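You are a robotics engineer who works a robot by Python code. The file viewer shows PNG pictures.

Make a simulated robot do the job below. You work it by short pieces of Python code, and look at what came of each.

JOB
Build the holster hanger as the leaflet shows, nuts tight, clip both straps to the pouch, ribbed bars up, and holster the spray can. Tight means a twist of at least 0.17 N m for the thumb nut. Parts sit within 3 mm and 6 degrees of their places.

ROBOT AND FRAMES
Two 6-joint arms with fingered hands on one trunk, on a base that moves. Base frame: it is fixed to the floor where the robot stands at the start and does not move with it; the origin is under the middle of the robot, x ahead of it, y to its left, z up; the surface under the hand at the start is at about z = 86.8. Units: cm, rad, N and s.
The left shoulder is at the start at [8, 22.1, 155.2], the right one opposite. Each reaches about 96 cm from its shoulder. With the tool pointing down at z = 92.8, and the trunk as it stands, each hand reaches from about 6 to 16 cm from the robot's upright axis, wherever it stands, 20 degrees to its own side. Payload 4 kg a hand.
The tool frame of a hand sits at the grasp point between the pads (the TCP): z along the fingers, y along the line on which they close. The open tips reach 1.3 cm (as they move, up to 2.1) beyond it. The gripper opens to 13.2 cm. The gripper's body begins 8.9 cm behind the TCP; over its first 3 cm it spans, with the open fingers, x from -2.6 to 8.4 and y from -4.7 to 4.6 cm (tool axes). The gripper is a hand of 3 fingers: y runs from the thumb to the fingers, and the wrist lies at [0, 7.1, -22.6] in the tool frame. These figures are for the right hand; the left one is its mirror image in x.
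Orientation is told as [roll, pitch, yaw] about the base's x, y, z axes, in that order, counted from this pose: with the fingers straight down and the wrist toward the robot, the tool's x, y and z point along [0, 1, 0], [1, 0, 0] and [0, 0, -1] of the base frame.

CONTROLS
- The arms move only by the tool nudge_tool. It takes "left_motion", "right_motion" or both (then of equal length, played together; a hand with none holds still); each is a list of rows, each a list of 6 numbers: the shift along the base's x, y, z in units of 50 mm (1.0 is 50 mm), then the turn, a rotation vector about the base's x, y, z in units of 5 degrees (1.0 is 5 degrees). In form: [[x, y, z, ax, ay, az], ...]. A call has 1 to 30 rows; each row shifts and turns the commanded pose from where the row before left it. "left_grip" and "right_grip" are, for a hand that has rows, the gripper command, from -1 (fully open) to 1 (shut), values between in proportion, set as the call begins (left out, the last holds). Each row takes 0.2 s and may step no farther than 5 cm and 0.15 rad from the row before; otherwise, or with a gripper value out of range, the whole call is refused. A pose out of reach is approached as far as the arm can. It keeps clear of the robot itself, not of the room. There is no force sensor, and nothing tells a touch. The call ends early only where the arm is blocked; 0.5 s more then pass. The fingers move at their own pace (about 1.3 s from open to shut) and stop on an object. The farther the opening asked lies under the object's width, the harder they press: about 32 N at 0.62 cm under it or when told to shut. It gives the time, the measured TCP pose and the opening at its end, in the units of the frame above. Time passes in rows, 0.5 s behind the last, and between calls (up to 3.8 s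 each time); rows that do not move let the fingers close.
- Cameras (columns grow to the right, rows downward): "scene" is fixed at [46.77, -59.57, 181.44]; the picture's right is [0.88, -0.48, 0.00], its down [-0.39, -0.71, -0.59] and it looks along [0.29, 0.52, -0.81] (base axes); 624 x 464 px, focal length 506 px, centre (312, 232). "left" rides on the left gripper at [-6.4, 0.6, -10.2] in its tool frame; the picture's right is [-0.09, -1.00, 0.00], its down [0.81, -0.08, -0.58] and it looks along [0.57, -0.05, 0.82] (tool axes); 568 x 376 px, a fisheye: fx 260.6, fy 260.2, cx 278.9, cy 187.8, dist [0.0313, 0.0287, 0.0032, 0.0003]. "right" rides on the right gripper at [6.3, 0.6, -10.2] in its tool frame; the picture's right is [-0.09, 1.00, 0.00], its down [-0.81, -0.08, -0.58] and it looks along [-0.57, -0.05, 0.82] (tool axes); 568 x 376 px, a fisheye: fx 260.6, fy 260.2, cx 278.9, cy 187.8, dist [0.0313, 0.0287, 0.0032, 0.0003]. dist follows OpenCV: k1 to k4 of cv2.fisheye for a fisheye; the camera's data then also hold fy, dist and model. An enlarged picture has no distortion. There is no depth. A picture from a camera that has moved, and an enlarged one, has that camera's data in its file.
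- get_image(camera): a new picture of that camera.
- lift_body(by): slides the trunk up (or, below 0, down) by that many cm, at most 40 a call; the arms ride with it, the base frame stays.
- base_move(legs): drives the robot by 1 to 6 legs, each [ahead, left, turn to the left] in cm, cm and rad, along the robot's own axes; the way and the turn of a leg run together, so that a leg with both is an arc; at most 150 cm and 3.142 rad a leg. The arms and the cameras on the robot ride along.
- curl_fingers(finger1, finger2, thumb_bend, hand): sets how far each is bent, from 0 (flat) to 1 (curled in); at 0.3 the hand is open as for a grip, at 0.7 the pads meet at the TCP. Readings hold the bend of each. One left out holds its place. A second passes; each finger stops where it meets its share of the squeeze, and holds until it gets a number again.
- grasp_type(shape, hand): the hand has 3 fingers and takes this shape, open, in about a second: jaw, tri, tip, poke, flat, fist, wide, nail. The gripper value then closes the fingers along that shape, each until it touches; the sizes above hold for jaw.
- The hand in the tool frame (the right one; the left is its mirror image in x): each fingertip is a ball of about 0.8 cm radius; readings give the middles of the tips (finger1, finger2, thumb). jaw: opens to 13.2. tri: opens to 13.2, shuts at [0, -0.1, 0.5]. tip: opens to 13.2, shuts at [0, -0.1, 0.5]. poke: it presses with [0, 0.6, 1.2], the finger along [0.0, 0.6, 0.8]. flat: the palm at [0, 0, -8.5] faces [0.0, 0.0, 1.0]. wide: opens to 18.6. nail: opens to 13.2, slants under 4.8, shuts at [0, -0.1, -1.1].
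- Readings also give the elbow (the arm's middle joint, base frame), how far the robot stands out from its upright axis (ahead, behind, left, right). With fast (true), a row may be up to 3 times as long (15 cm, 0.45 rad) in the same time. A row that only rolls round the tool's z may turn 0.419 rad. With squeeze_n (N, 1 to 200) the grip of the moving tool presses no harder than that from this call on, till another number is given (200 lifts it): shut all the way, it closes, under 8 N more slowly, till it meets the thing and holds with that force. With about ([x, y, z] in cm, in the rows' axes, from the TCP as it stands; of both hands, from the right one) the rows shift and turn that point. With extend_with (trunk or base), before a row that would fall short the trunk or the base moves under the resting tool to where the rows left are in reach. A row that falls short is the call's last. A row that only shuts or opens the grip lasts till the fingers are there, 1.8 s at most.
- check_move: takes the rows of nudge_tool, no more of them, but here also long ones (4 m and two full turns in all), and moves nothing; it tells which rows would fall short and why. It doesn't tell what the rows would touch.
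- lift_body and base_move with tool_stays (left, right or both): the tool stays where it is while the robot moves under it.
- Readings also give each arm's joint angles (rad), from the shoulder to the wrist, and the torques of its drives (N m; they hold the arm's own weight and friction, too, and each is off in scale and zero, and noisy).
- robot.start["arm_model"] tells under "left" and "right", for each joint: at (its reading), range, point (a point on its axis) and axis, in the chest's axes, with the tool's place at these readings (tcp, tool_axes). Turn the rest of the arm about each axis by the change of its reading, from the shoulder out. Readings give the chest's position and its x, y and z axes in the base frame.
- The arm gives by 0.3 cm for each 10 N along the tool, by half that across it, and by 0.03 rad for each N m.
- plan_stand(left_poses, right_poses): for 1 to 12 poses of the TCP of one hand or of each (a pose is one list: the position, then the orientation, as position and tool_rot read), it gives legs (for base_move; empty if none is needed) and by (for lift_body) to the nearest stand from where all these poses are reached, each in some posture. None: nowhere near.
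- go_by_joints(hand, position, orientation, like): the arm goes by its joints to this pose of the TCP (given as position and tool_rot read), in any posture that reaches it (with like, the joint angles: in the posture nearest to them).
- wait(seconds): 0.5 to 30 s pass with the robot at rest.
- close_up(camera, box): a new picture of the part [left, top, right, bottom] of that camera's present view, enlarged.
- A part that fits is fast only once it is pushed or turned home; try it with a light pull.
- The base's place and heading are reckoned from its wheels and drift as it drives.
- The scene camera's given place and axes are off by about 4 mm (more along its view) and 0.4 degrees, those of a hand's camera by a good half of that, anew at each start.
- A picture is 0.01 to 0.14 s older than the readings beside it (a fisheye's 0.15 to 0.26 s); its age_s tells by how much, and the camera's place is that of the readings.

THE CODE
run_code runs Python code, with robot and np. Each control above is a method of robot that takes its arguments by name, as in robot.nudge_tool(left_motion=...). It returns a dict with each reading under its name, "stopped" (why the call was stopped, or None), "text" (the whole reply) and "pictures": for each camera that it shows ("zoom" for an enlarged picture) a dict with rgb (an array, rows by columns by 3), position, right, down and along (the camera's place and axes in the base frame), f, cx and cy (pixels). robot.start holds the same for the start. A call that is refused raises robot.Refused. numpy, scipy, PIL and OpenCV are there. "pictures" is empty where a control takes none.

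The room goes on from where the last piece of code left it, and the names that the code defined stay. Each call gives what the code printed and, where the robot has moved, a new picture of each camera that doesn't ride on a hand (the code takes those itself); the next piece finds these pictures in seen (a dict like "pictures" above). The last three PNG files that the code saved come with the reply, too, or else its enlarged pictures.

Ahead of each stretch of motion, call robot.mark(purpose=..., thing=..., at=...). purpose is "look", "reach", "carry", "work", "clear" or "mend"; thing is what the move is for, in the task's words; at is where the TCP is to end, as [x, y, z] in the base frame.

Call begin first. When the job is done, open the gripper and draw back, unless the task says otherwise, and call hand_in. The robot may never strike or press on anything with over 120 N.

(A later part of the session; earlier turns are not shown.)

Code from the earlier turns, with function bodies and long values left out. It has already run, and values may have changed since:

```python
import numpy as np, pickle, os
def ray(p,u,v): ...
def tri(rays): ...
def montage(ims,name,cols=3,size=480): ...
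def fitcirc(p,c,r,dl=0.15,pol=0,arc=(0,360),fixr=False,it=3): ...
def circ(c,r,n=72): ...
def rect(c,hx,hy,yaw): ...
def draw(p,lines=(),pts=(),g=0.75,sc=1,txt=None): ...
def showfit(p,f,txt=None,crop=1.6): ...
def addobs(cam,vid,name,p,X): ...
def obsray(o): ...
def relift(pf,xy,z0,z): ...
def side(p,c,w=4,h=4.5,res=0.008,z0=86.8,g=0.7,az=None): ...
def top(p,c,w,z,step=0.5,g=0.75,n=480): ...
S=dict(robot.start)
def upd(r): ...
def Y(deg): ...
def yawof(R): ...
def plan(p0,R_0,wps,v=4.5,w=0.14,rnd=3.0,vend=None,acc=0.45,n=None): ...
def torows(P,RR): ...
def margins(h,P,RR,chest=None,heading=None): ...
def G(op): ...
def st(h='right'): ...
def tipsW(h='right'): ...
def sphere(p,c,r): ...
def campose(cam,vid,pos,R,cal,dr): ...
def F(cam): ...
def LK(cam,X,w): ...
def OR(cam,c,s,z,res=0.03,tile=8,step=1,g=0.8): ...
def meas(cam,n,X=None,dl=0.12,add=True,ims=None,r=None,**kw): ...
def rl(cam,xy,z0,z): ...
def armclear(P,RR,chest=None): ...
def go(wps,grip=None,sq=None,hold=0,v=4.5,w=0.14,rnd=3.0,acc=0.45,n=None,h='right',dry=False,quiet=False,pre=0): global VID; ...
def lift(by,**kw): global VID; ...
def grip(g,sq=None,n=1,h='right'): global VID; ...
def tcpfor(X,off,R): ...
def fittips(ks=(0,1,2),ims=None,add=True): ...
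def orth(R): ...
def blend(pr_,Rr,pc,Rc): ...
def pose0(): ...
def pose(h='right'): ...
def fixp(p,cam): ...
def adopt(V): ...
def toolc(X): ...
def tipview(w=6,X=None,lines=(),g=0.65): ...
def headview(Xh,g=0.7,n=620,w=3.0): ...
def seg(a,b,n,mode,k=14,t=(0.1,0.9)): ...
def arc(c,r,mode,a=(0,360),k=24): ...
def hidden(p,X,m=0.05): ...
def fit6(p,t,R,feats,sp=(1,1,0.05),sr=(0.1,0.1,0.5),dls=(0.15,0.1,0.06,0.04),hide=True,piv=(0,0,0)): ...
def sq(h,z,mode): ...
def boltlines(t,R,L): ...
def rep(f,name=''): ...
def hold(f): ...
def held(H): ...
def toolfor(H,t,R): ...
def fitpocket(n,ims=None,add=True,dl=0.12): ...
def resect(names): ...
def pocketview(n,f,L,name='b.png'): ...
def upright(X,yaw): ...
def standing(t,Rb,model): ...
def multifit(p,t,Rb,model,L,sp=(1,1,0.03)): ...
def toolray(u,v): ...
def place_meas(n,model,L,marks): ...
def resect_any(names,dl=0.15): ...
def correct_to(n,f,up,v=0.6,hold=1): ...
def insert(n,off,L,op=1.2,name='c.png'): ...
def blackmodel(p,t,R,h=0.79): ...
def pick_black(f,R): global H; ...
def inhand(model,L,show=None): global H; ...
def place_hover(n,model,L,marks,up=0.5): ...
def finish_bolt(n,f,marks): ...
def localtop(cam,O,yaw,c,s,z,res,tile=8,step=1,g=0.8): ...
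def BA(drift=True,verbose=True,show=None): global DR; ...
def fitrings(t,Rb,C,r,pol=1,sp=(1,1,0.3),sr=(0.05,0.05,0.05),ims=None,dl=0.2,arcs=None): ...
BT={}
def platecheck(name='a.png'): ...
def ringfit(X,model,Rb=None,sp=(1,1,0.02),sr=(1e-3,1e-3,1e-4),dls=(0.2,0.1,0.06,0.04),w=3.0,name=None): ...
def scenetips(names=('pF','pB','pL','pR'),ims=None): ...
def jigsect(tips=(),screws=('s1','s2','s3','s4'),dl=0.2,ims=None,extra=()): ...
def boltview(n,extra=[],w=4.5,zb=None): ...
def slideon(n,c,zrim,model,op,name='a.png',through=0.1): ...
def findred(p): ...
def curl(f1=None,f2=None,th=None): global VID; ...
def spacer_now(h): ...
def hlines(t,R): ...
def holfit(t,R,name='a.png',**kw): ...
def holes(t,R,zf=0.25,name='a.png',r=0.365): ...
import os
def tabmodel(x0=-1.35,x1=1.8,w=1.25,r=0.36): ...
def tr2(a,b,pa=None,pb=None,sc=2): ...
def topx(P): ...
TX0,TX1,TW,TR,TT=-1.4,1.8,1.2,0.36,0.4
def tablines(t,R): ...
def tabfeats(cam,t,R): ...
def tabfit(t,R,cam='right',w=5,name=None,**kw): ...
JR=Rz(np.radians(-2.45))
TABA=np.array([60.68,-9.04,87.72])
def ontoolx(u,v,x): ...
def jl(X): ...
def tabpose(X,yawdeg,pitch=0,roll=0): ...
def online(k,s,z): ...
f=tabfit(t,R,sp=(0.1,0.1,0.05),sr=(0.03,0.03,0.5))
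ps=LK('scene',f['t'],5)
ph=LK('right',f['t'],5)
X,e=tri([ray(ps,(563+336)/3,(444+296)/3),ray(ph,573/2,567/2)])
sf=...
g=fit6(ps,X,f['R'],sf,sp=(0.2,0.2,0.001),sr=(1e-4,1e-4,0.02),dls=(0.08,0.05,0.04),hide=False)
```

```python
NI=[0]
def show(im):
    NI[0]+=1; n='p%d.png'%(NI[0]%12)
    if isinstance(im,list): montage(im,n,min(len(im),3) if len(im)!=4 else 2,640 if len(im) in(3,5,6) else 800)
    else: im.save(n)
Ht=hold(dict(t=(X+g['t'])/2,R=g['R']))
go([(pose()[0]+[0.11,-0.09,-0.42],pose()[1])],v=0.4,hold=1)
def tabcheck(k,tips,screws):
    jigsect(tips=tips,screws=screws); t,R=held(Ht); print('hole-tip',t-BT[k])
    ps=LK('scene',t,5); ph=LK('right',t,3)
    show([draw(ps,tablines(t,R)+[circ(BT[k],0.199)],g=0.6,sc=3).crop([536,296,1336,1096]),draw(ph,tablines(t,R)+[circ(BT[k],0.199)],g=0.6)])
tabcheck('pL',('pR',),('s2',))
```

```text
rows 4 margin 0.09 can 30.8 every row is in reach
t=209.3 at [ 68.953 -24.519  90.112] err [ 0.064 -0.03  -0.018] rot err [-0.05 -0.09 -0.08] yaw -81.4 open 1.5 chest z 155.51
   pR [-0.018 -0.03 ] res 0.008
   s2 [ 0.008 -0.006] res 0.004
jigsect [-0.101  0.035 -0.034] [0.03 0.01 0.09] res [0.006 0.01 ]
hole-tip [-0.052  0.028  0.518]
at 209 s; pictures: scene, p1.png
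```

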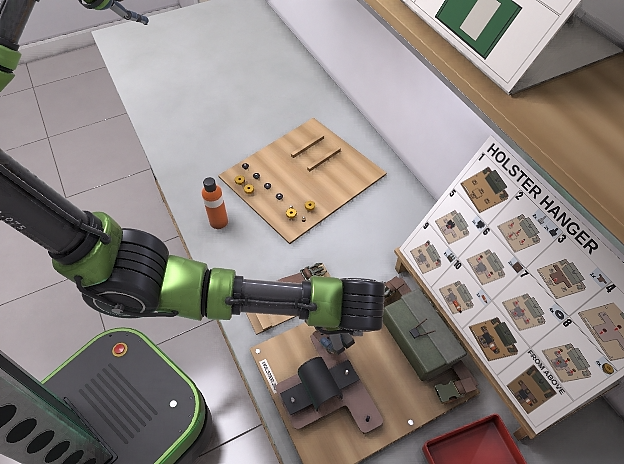

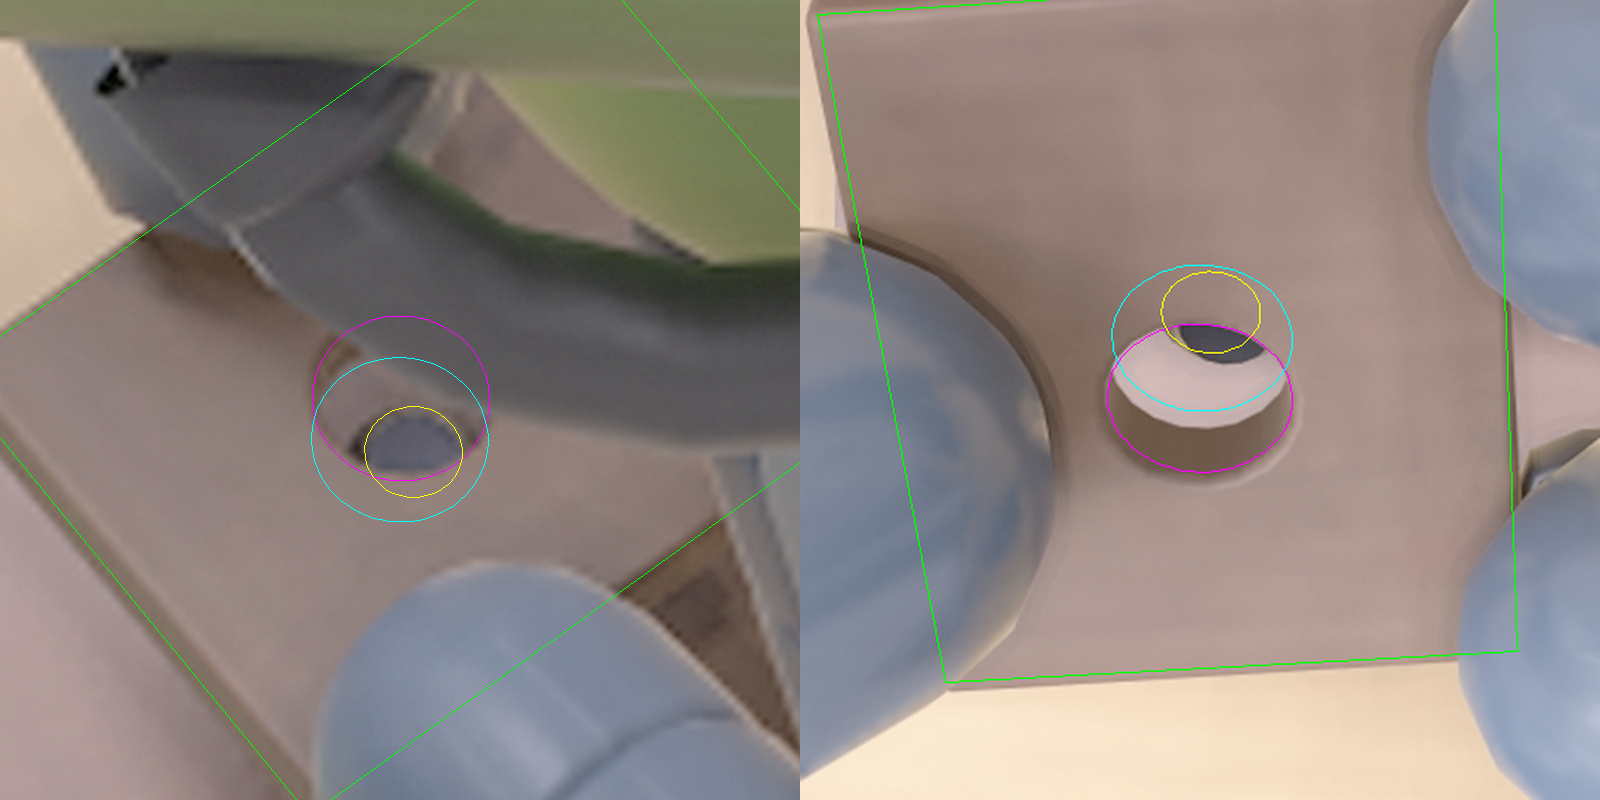

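```python
go([(pose()[0]+[0.02,-0.06,-0.75],pose()[1])],v=0.35,hold=1)
tabcheck('pL',('pR',),('s2',))
```

```text
rows 5 margin 0.11 can 30.8 every row is in reach
t=210.5 at [ 68.806 -24.573  89.261] err [-0.066 -0.029 -0.066] rot err [-0.02  0.03 -0.13] yaw -81.5 open 1.5 chest z 155.51
   pR [-0.002  0.003] res 0.002
   s2 [ 0.002 -0.073] res 0.010
jigsect [ 0.052 -0.022  0.002] [-0.    0.    0.03] res [0.003]
hole-tip [-0.045 -0.082 -0.296]
at 210 s; pictures: scene, p2.png
```

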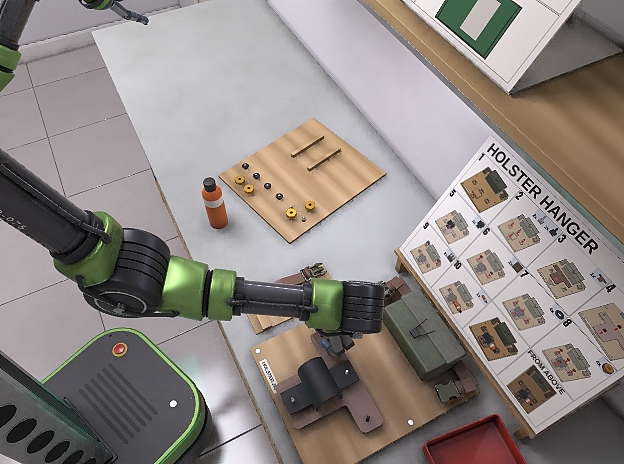

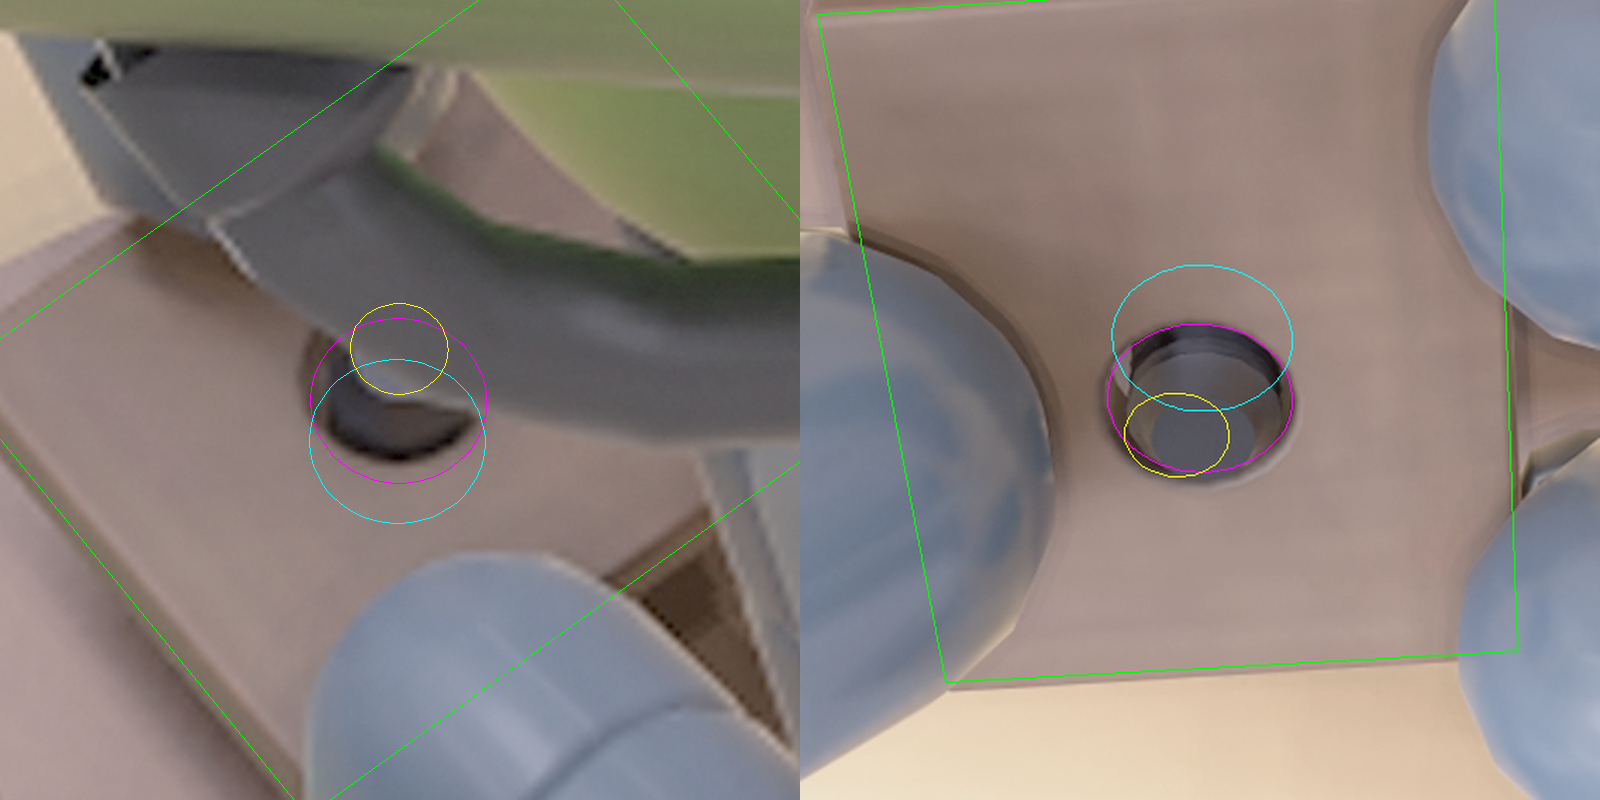

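```python
tq0=np.array(S['right_joint torques'])
go([(pose()[0]+[0,0,-0.76],pose()[1])],v=0.5); print(np.array(S['right_joint torques'])-tq0)
robot.mark(purpose='clear',thing='strap end tab',at=(pose()[0]+[0,0,4]).round(1).tolist())
grip(G(3.5),sq=200)
show([tipview(7),draw(LK('scene',[83,-22.3,90],9),g=0.6)])
```

```text
rows 4 margin 0.13 can 30.9 every row is in reach
t=211.5 at [ 68.964 -24.526  88.559] err [0.106 0.069 0.056] rot err [-0.02 -0.02  0.  ] yaw -81.4 open 1.5 chest z 155.51
[-0.04 -0.26 -0.94 -0.5  -0.01  0.03 -0.13]
t=212.7 [ 68.95  -24.515  88.539] rpy [ -1.95   0.34 -81.42] open 3.5 tips [[1.16, 2.49, -1.07], [-1.23, 2.53, -1.06], [-0.03, -2.75, -1.16]] bend [0.64, 0.64, 0.48] chest [14.59, 10.89, 155.51]
at 213 s; pictures: scene, p3.png
```

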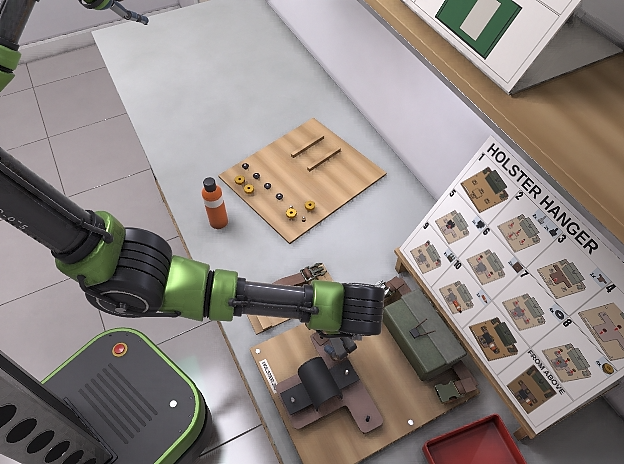

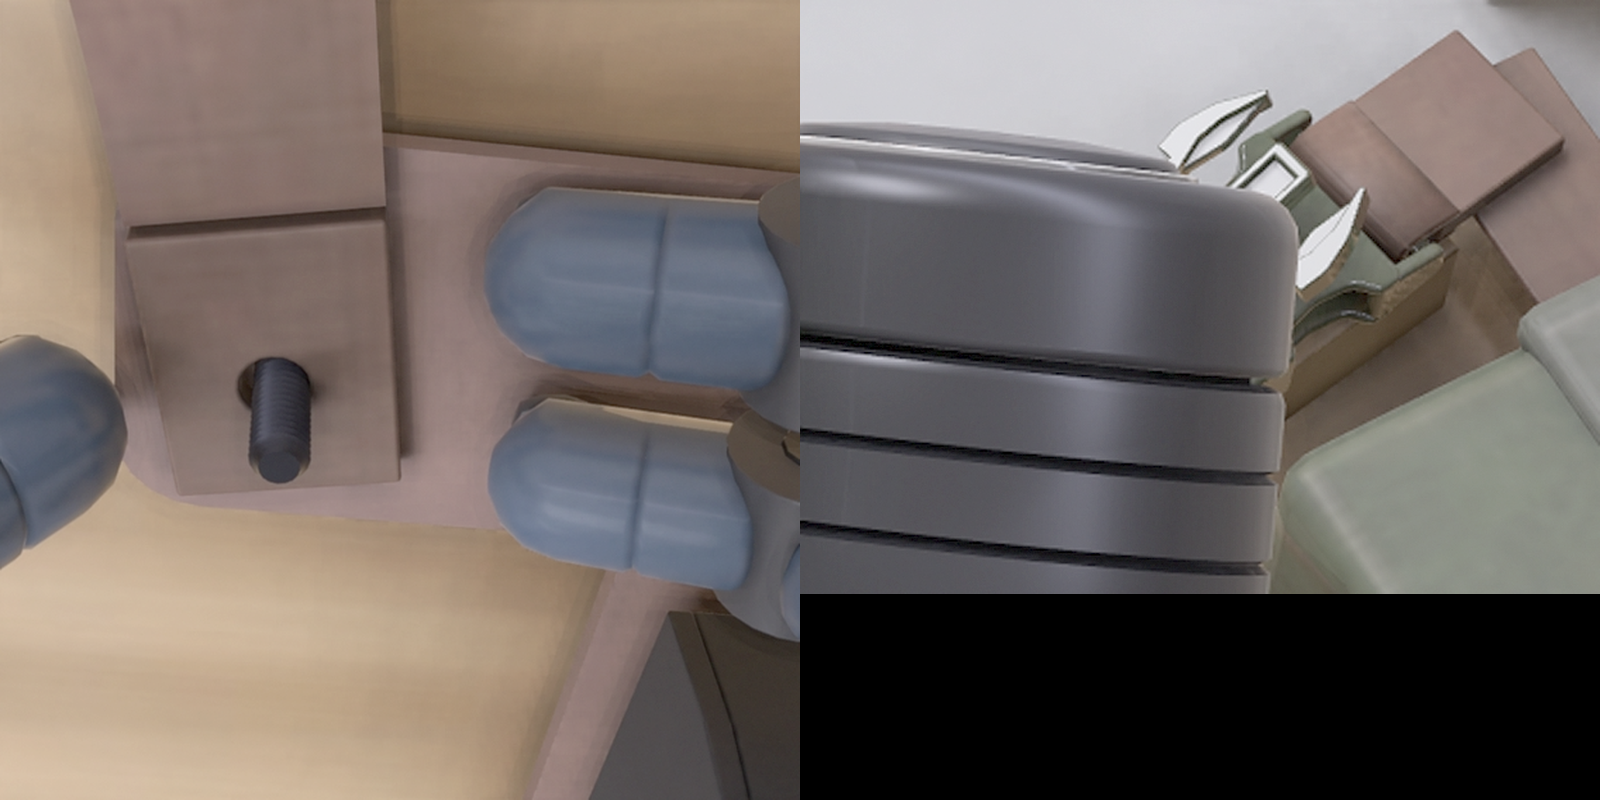

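```python
Rg=JR@Y(-90); a=tcpfor(TABA,[-0.2,-0.1,0],Rg)
robot.mark(purpose='reach',thing='strap end tab',at=[round(a[0],1),round(a[1],1),87.0])
p0,R_0=pose()
go([(p0+[0,0,3.2],R_0),(np.r_[a[:2],91.5],Rg),(np.r_[a[:2],88.8],Rg)],v=[2,3.5,1.2],rnd=[1.2,1.8],hold=1)
jigsect(tips=('pF','pL'),screws=('s1',))
fA=tabfit(TABA,JR,sp=(1,1,0.002),sr=(1e-4,1e-4,0.5)); print(toolc(fA['t']))
show([fA['im'],draw(LK('scene',[76,-23,89.5],15),g=0.6)])
```

```text
rows 11 margin 0.07 can 16.4 every row is in reach
t=215.8 at [60.802 -9.227 88.851] err [-0.073 -0.078  0.051] rot err [-0.03  0.16  0.12] yaw -92.3 open 3.5 chest z 155.44
no marks
tab [60.809 -9.062 87.72 ] tilt [ 0. -0.] yaw -2.1 sd [0.008 0.008 0.002] [0.  0.  0.6] res 0.009 n 78
[ 0.003 -0.165  1.131]
at 216 s; pictures: scene, p4.png
```

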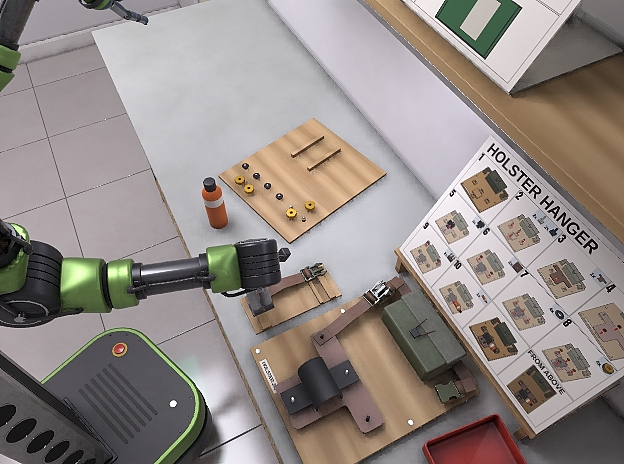

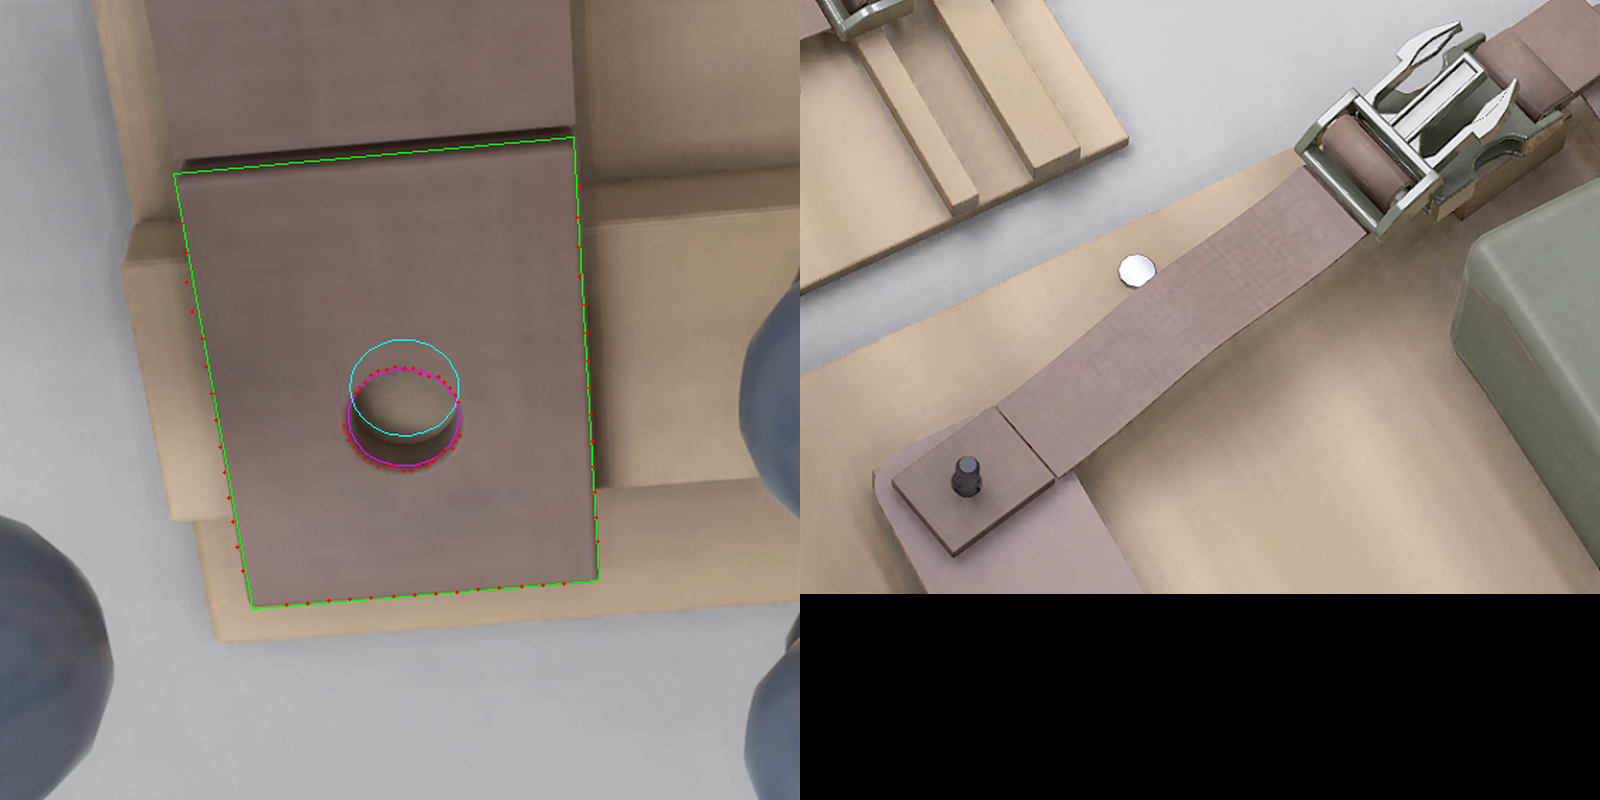

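```python
TW=1.225; TR=0.37; TX0=-1.42; TX1=1.83; TT=0.37
a=tcpfor(fA['t'],[-0.17,-0.13,0],Rg)
go([(np.r_[a[:2],87.02],Rg)],v=0.7); 
f=tabfit(fA['t'],fA['R'],sp=(1,1,0.3),sr=(1e-4,1e-4,0.5)); print(toolc(f['t'])); i0=tipview(7)
if abs(toolc(f['t'])[2]+0.66)<0.2:
    grip(1,sq=6)
    robot.mark(purpose='carry',thing='strap end tab',at=[68.0,-42.0,88.5])
    p0,R_0=pose(); go([(p0+[0.3,0,1.8],R_0)],v=0.8); st()
    t,R=held(Ht); f=tabfit(t,R,sp=(1,1,0.3),sr=(0.1,0.1,0.5),dls=(0.25,0.15,0.1,0.06,0.04)); print(toolc(f['t']))
show([i0,f['im']])
```

```text
rows 5 margin 0.34 can 16.5 every row is in reach
t=217.2 at [60.961 -9.207 86.93 ] err [-0.013 -0.007 -0.09 ] rot err [-0.07  0.11  0.11] yaw -92.3 open 3.5 chest z 155.44
tab [60.643 -9.003 87.464] tilt [ 0. -0.] yaw -2.4 sd [0.037 0.009 0.048] [0.  0.  0.5] res 0.007 n 78
[-0.327 -0.19  -0.533]
t=218.7 [60.966 -9.054 86.971] rpy [ -0.11  -0.06 -92.3 ] open 1.79 tips [[1.24, 1.57, -1.1], [-1.14, 1.56, -1.14], [0.04, -1.9, -1.18]] bend [0.71, 0.71, 0.48] chest [14.63, 10.94, 155.53]
rows 4 margin 0.35 can 16.3 every row is in reach
t=220.2 at [61.285 -9.219 88.727] err [ 0.02  -0.164 -0.044] rot err [0.   0.06 0.05] yaw -92.3 open 0.78 chest z 155.38
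t=220.2 [61.285 -9.219 88.727] rpy [ -0.11  -0.06 -92.3 ] open 0.78 tips [[1.2, 0.98, -1.1], [-1.17, 1.0, -1.17], [0.01, -1.15, -1.29]] bend [0.74, 0.74, 0.55] chest [14.6, 11.03, 155.38]
tab [61.003 -9.008 89.173] tilt [-2.2 -8.9] yaw -1.5 sd [0.184 0.034 0.268] [4.8 1.9 2.7] res 0.007 n 28
[-0.292 -0.2   -0.445]
at 220 s; pictures: scene, p5.png
```

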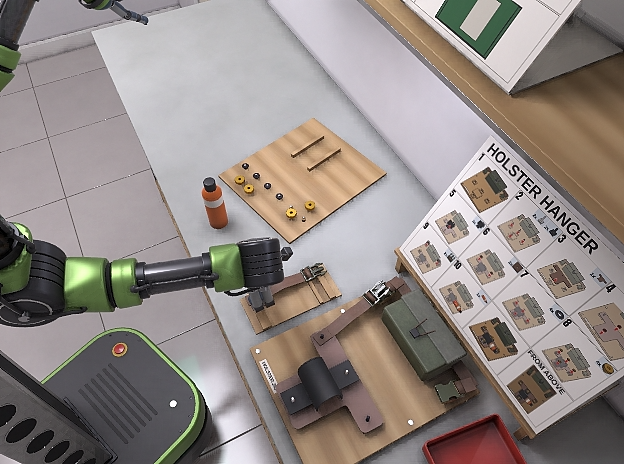

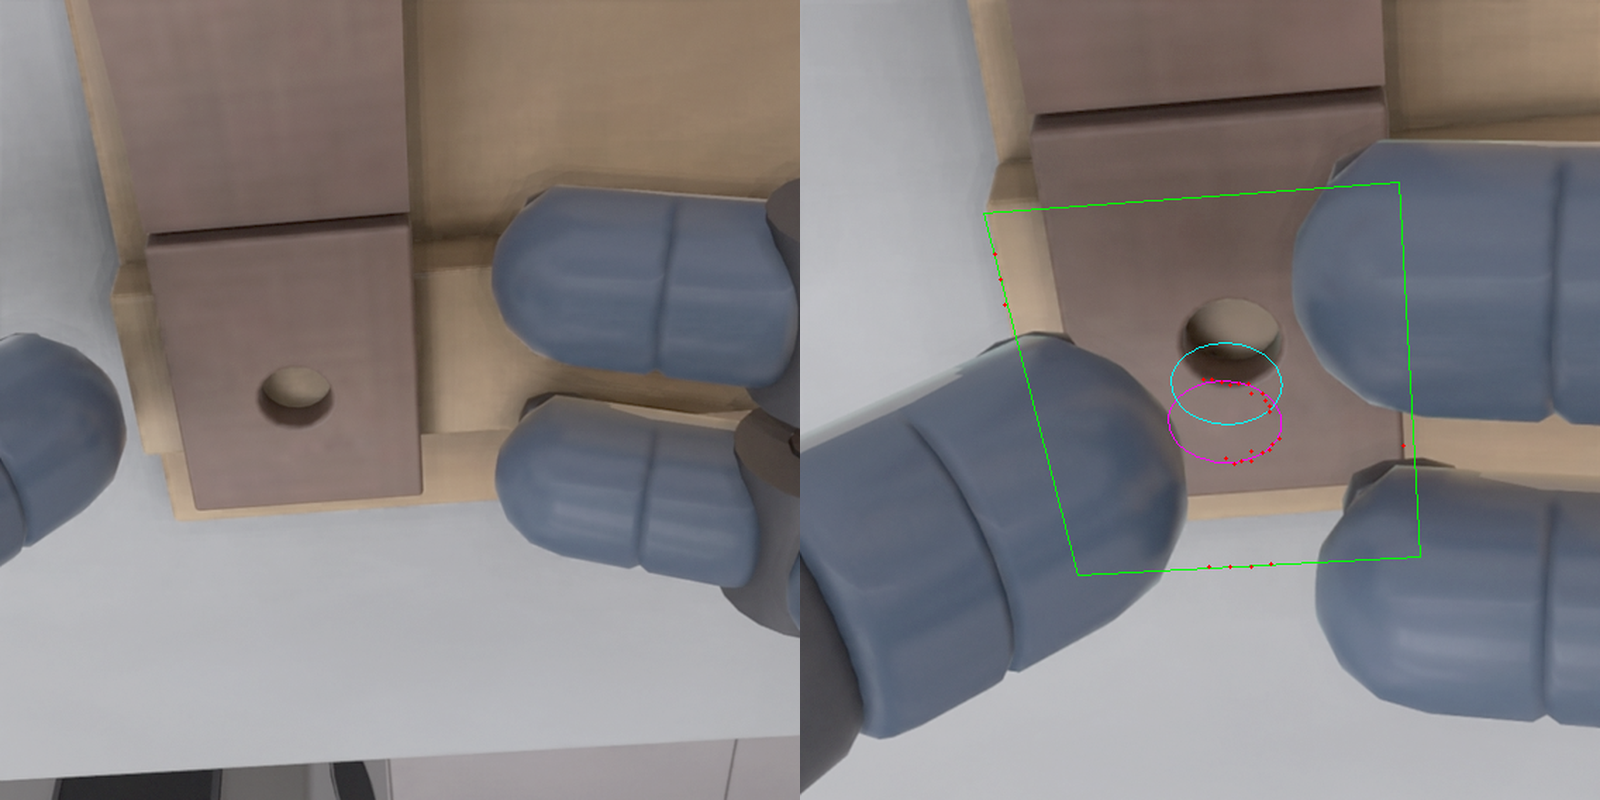

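```python
robot.mark(purpose='mend',thing='strap end tab',at=[60.9,-9.3,86.9])
grip(G(2.8),sq=200)
fA=tabfit(TABA+[0.05,0,0],JR,sp=(1,1,0.3),sr=(1e-4,1e-4,0.5),dls=(0.25,0.15,0.1,0.06,0.04)); print(toolc(fA['t']))
ps=LK('scene',TABA,8)
show([fA['im'],draw(ps,tablines(TABA,JR),g=0.6)])
```

```text
t=221.1 [61.295 -9.214 88.722] rpy [ -0.11  -0.06 -92.3 ] open 2.79 tips [[1.16, 2.17, -1.1], [-1.21, 2.26, -1.14], [0.05, -2.34, -1.17]] bend [0.67, 0.67, 0.48] chest [14.6, 11.05, 155.38]
tab [60.675 -8.986 87.64 ] tilt [ 0. -0.] yaw -2.4 sd [0.035 0.008 0.053] [0.  0.  0.5] res 0.008 n 78
[-0.626 -0.204  1.084]
at 221 s; pictures: scene, p6.png
```

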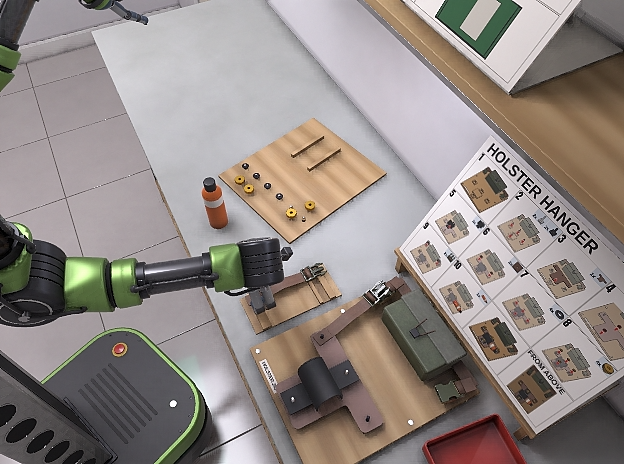

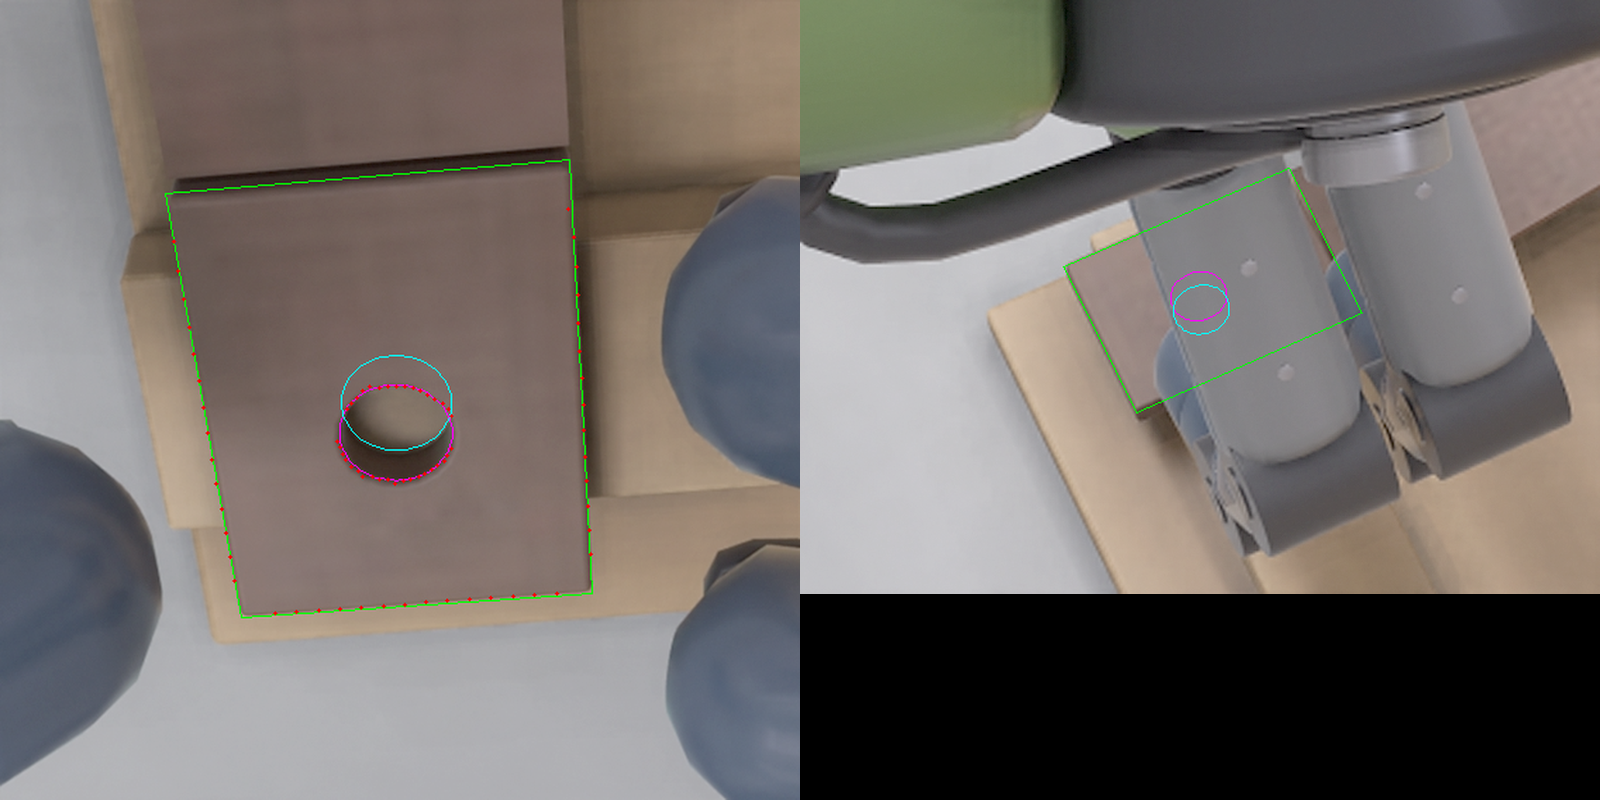

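```python
a=tcpfor(fA['t'],[-0.3,-0.42,-0.48],Rg); tq0=np.array(S['right_joint torques'])
go([(a+[0,0,0.8],Rg),(a,Rg)],v=[0.8,0.5],rnd=0.3); print(np.array(S['right_joint torques'])-tq0)
f=tabfit(fA['t'],fA['R'],sp=(1,1,0.3),sr=(1e-4,1e-4,0.5)); print(toolc(f['t'])); i0=tipview(7); st()
grip(1,sq=6,n=3)
f=tabfit(f['t'],f['R'],sp=(1,1,0.1),sr=(0.05,0.05,0.5),dls=(0.25,0.15,0.1,0.06,0.04)); print(toolc(f['t']))
show([i0,f['im']])
```

```text
rows 5 margin 0.34 can 16.5 every row is in reach
t=222.5 at [60.95  -9.284 87.134] err [-0.007  0.135 -0.026] rot err [ 0.25 -0.4  -0.46] yaw -92.9 open 2.79 chest z 155.38
[-0.26  0.63  0.38  0.11 -0.06 -0.01 -0.08]
tab [60.623 -8.847 87.426] tilt [ 0. -0.] yaw -2.4 sd [0.042 0.011 0.058] [0.  0.  0.6] res 0.008 n 72
[-0.347 -0.421 -0.293]
t=222.5 [60.95  -9.284 87.134] rpy [  0.46   0.29 -92.88] open 2.79 tips [[1.16, 2.17, -1.1], [-1.21, 2.26, -1.14], [0.05, -2.34, -1.17]] bend [0.67, 0.67, 0.48] chest [14.6, 11.04, 155.38]
t=223.8 [60.961 -9.256 87.143] rpy [  0.46   0.29 -92.88] open 1.44 tips [[1.19, 1.49, -1.12], [-1.15, 1.55, -1.01], [0.08, -1.61, -1.13]] bend [0.71, 0.71, 0.52] chest [14.6, 11.05, 155.38]
tab [60.53  -9.052 87.459] tilt [-0.1 -0.5] yaw -2.3 sd [0.055 0.014 0.081] [1.7 0.9 1.2] res 0.007 n 54
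[-0.438 -0.183 -0.319]
at 224 s; pictures: scene, p7.png
```

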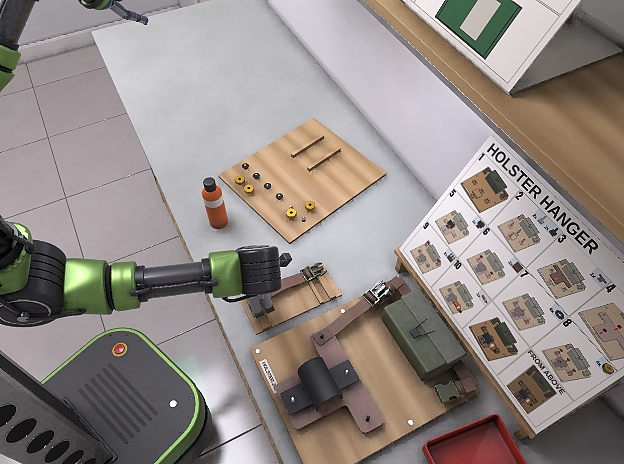

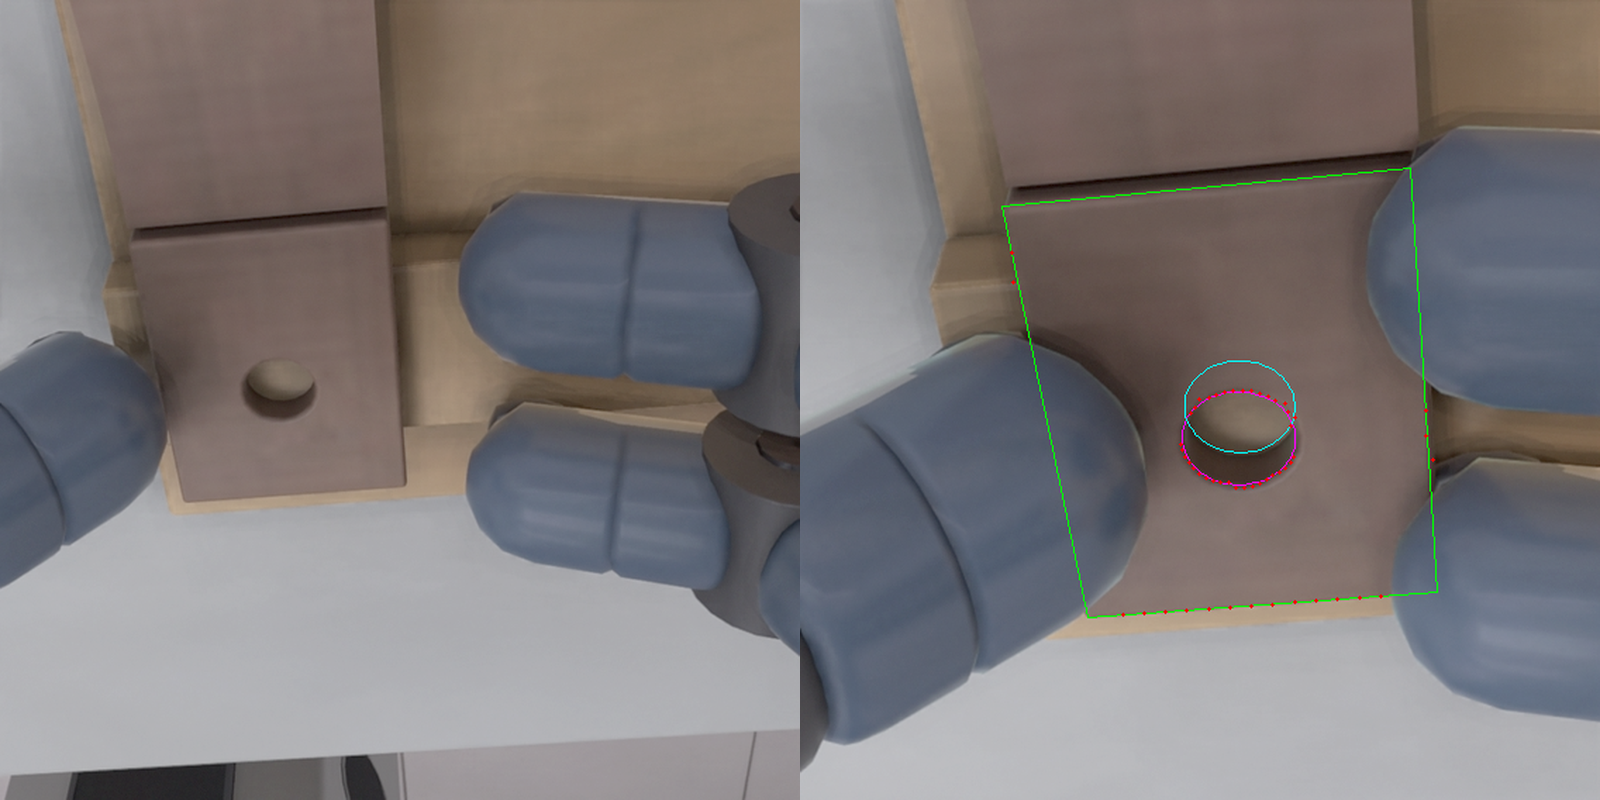

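```python
robot.mark(purpose='carry',thing='strap end tab',at=[68.0,-42.0,88.5])
Ht=hold(f); p0,R_0=pose(); go([(p0+[0.5,0,2.4],R_0)],v=0.8); st()
t,R=held(Ht); f=tabfit(t,R,sp=(1,1,0.3),sr=(0.1,0.1,0.5)); print(toolc(f['t']))
show([tipview(7),f['im']])
```

```text
rows 5 margin 0.34 can 16.5 every row is in reach
t=225.4 at [61.43  -9.383 89.47 ] err [-0.032 -0.127 -0.072] rot err [ 0.   -0.02  0.02] yaw -92.9 open 1.26 chest z 155.38
t=225.4 [61.43  -9.383 89.47 ] rpy [  0.46   0.29 -92.88] open 1.26 tips [[1.25, 1.21, -1.24], [-1.19, 1.51, -0.96], [-0.05, -1.49, -1.27]] bend [0.73, 0.71, 0.52] chest [14.6, 11.04, 155.38]
tab [61.103 -9.311 89.921] tilt [ 2.7 -1.4] yaw -4.2 sd [0.117 0.023 0.175] [2.1 1.4 1.6] res 0.004 n 52
[-0.326 -0.058 -0.453]
at 225 s; pictures: scene, p8.png
```

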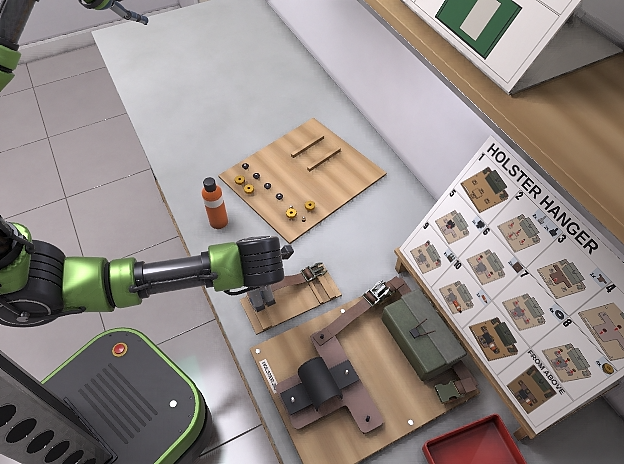

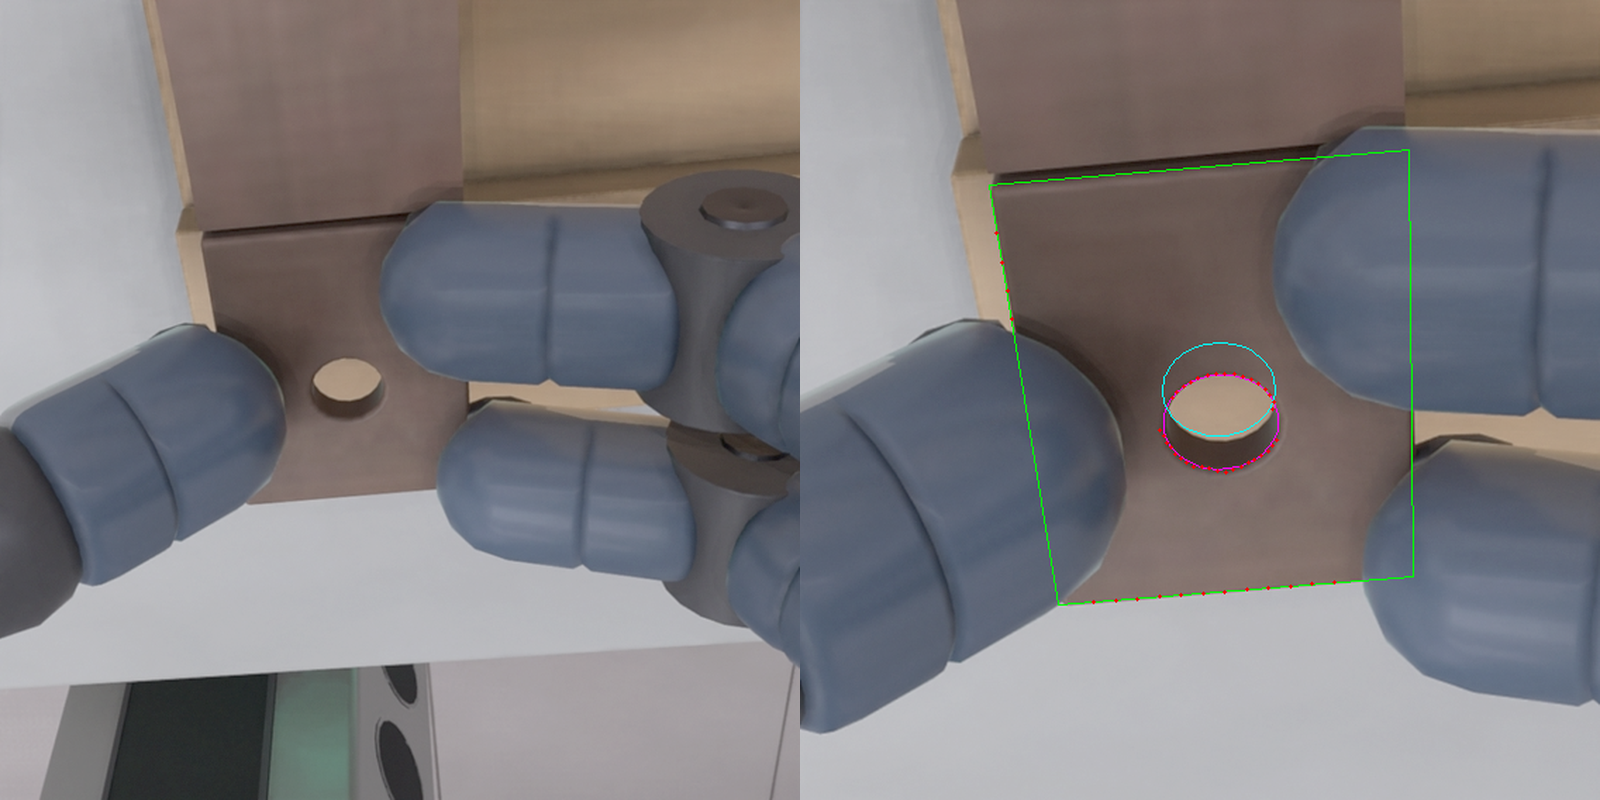

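```python
robot.mark(purpose='mend',thing='strap end tab',at=[60.9,-9.3,86.95])
p1,R1=pose(); go([(p1+[-0.4,0.05,-2.3],R1)],v=0.9)
grip(G(2.7),sq=200)
f=tabfit(TABA+[0,0,-0.2],JR,sp=(1,1,0.3),sr=(1e-4,1e-4,0.5),dls=(0.25,0.15,0.1,0.06,0.04)); print(toolc(f['t']))
show([tipview(7),f['im']])
```

```text
rows 5 margin 0.33 can 16.6 every row is in reach
t=226.7 at [61.105 -9.327 87.32 ] err [0.076 0.006 0.149] rot err [-0.03 -0.   -0.02] yaw -92.9 open 1.23 chest z 155.38
t=227.9 [61.085 -9.317 87.31 ] rpy [  0.46   0.29 -92.88] open 2.62 tips [[1.22, 2.06, -1.04], [-1.22, 2.03, -0.9], [0.02, -2.16, -1.21]] bend [0.67, 0.67, 0.48] chest [14.6, 11.04, 155.38]
tab [60.759 -9.202 87.584] tilt [ 0. -0.] yaw -2.5 sd [0.037 0.009 0.051] [0.  0.  0.5] res 0.009 n 78
[-0.33  -0.1   -0.276]
at 228 s; pictures: scene, p9.png
```

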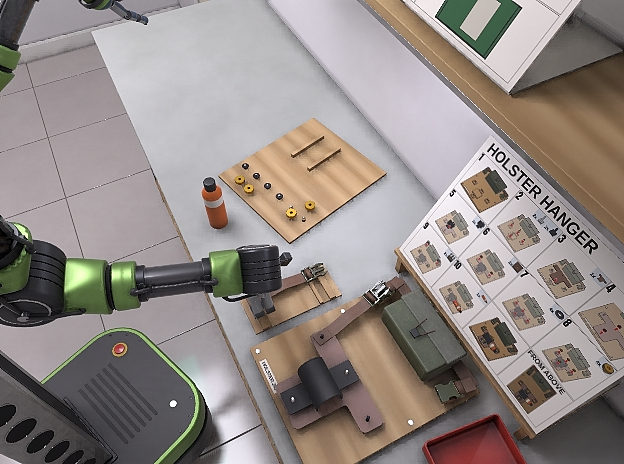

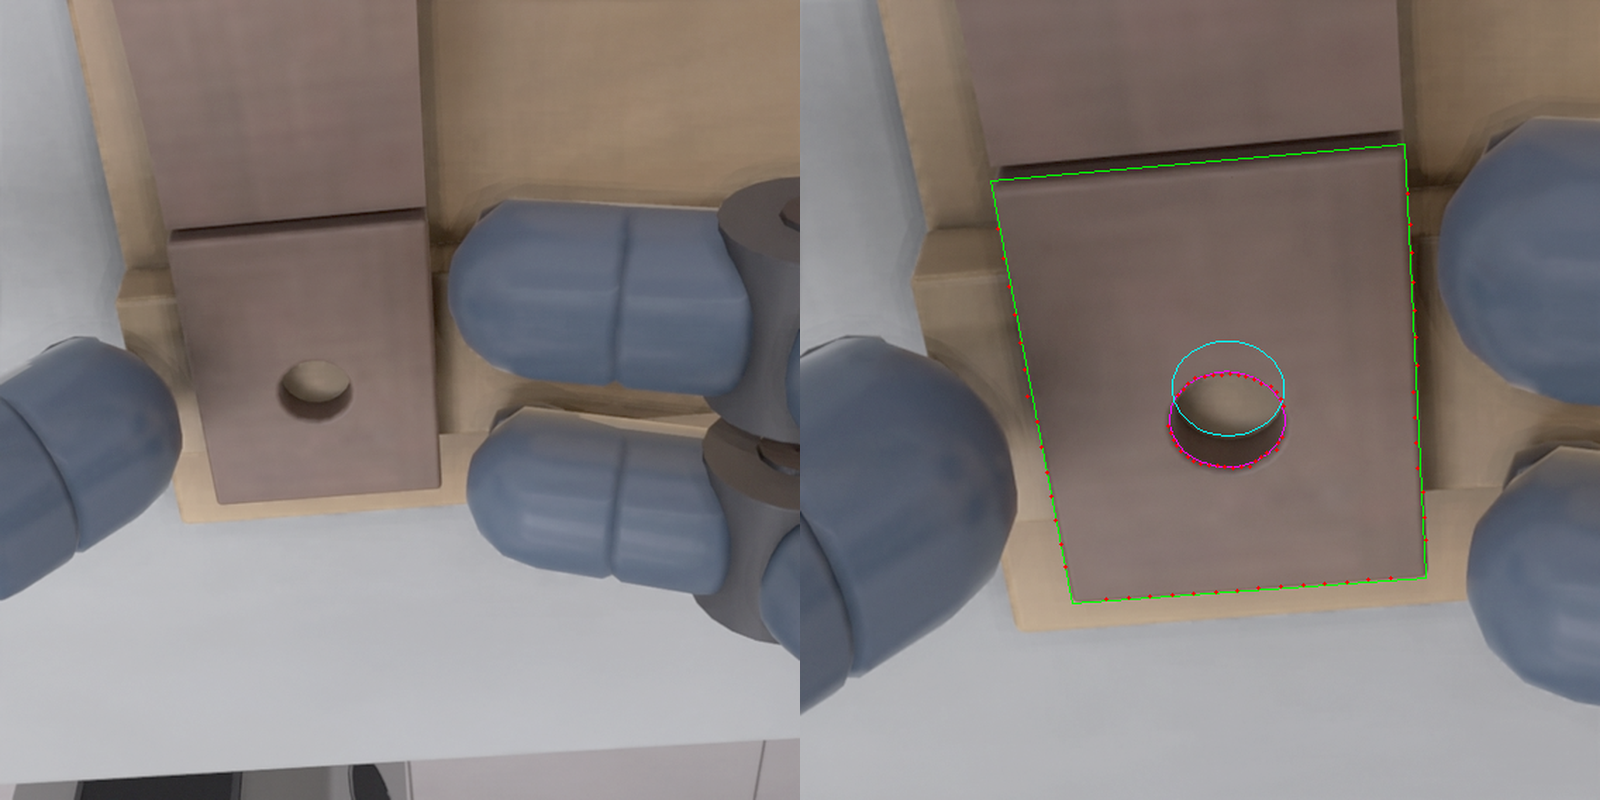

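```python
tq0=np.array(S['right_joint torques'])
go([(pose()[0]+[0,0,-0.27],pose()[1])],v=0.3); print(np.array(S['right_joint torques'])-tq0); st()
f=tabfit(f['t'],f['R'],sp=(1,1,0.3),sr=(1e-4,1e-4,0.5)); print(toolc(f['t']))
grip(1,sq=6,n=3)
f=tabfit(f['t'],f['R'],sp=(1,1,0.1),sr=(0.05,0.05,0.5),dls=(0.25,0.15,0.1,0.06,0.04)); print(toolc(f['t']))
show([tipview(7),f['im']])
```

```text
rows 3 margin 0.38 can 16.6 every row is in reach
t=228.9 at [61.035 -9.377 87.046] err [-0.05  -0.06   0.006] rot err [-0.01  0.06 -0.01] yaw -92.9 open 2.65 chest z 155.38
[-0.29 -0.89  1.26 -0.65  0.    0.25  0.01]
t=228.9 [61.035 -9.377 87.046] rpy [  0.46   0.29 -92.88] open 2.65 tips [[1.22, 2.06, -1.04], [-1.22, 2.03, -0.9], [0.02, -2.16, -1.21]] bend [0.67, 0.67, 0.48] chest [14.6, 11.04, 155.38]
tab [60.72  -9.225 87.525] tilt [ 0. -0.] yaw -2.5 sd [0.041 0.01  0.055] [0.  0.  0.5] res 0.009 n 74
[-0.319 -0.138 -0.48 ]
t=230.4 [61.036 -9.389 87.075] rpy [  0.46   0.34 -92.88] open 1.49 tips [[1.27, 1.42, -1.09], [-1.23, 1.29, -1.07], [-0.01, -1.67, -1.3]] bend [0.72, 0.72, 0.5] chest [14.58, 11.01, 155.38]
tab [60.655 -8.964 87.541] tilt [-0.2 -1.1] yaw -3.4 sd [0.052 0.014 0.075] [1.7 0.8 1.1] res 0.005 n 56
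[-0.4   -0.408 -0.467]
at 230 s; pictures: scene, p10.png
```

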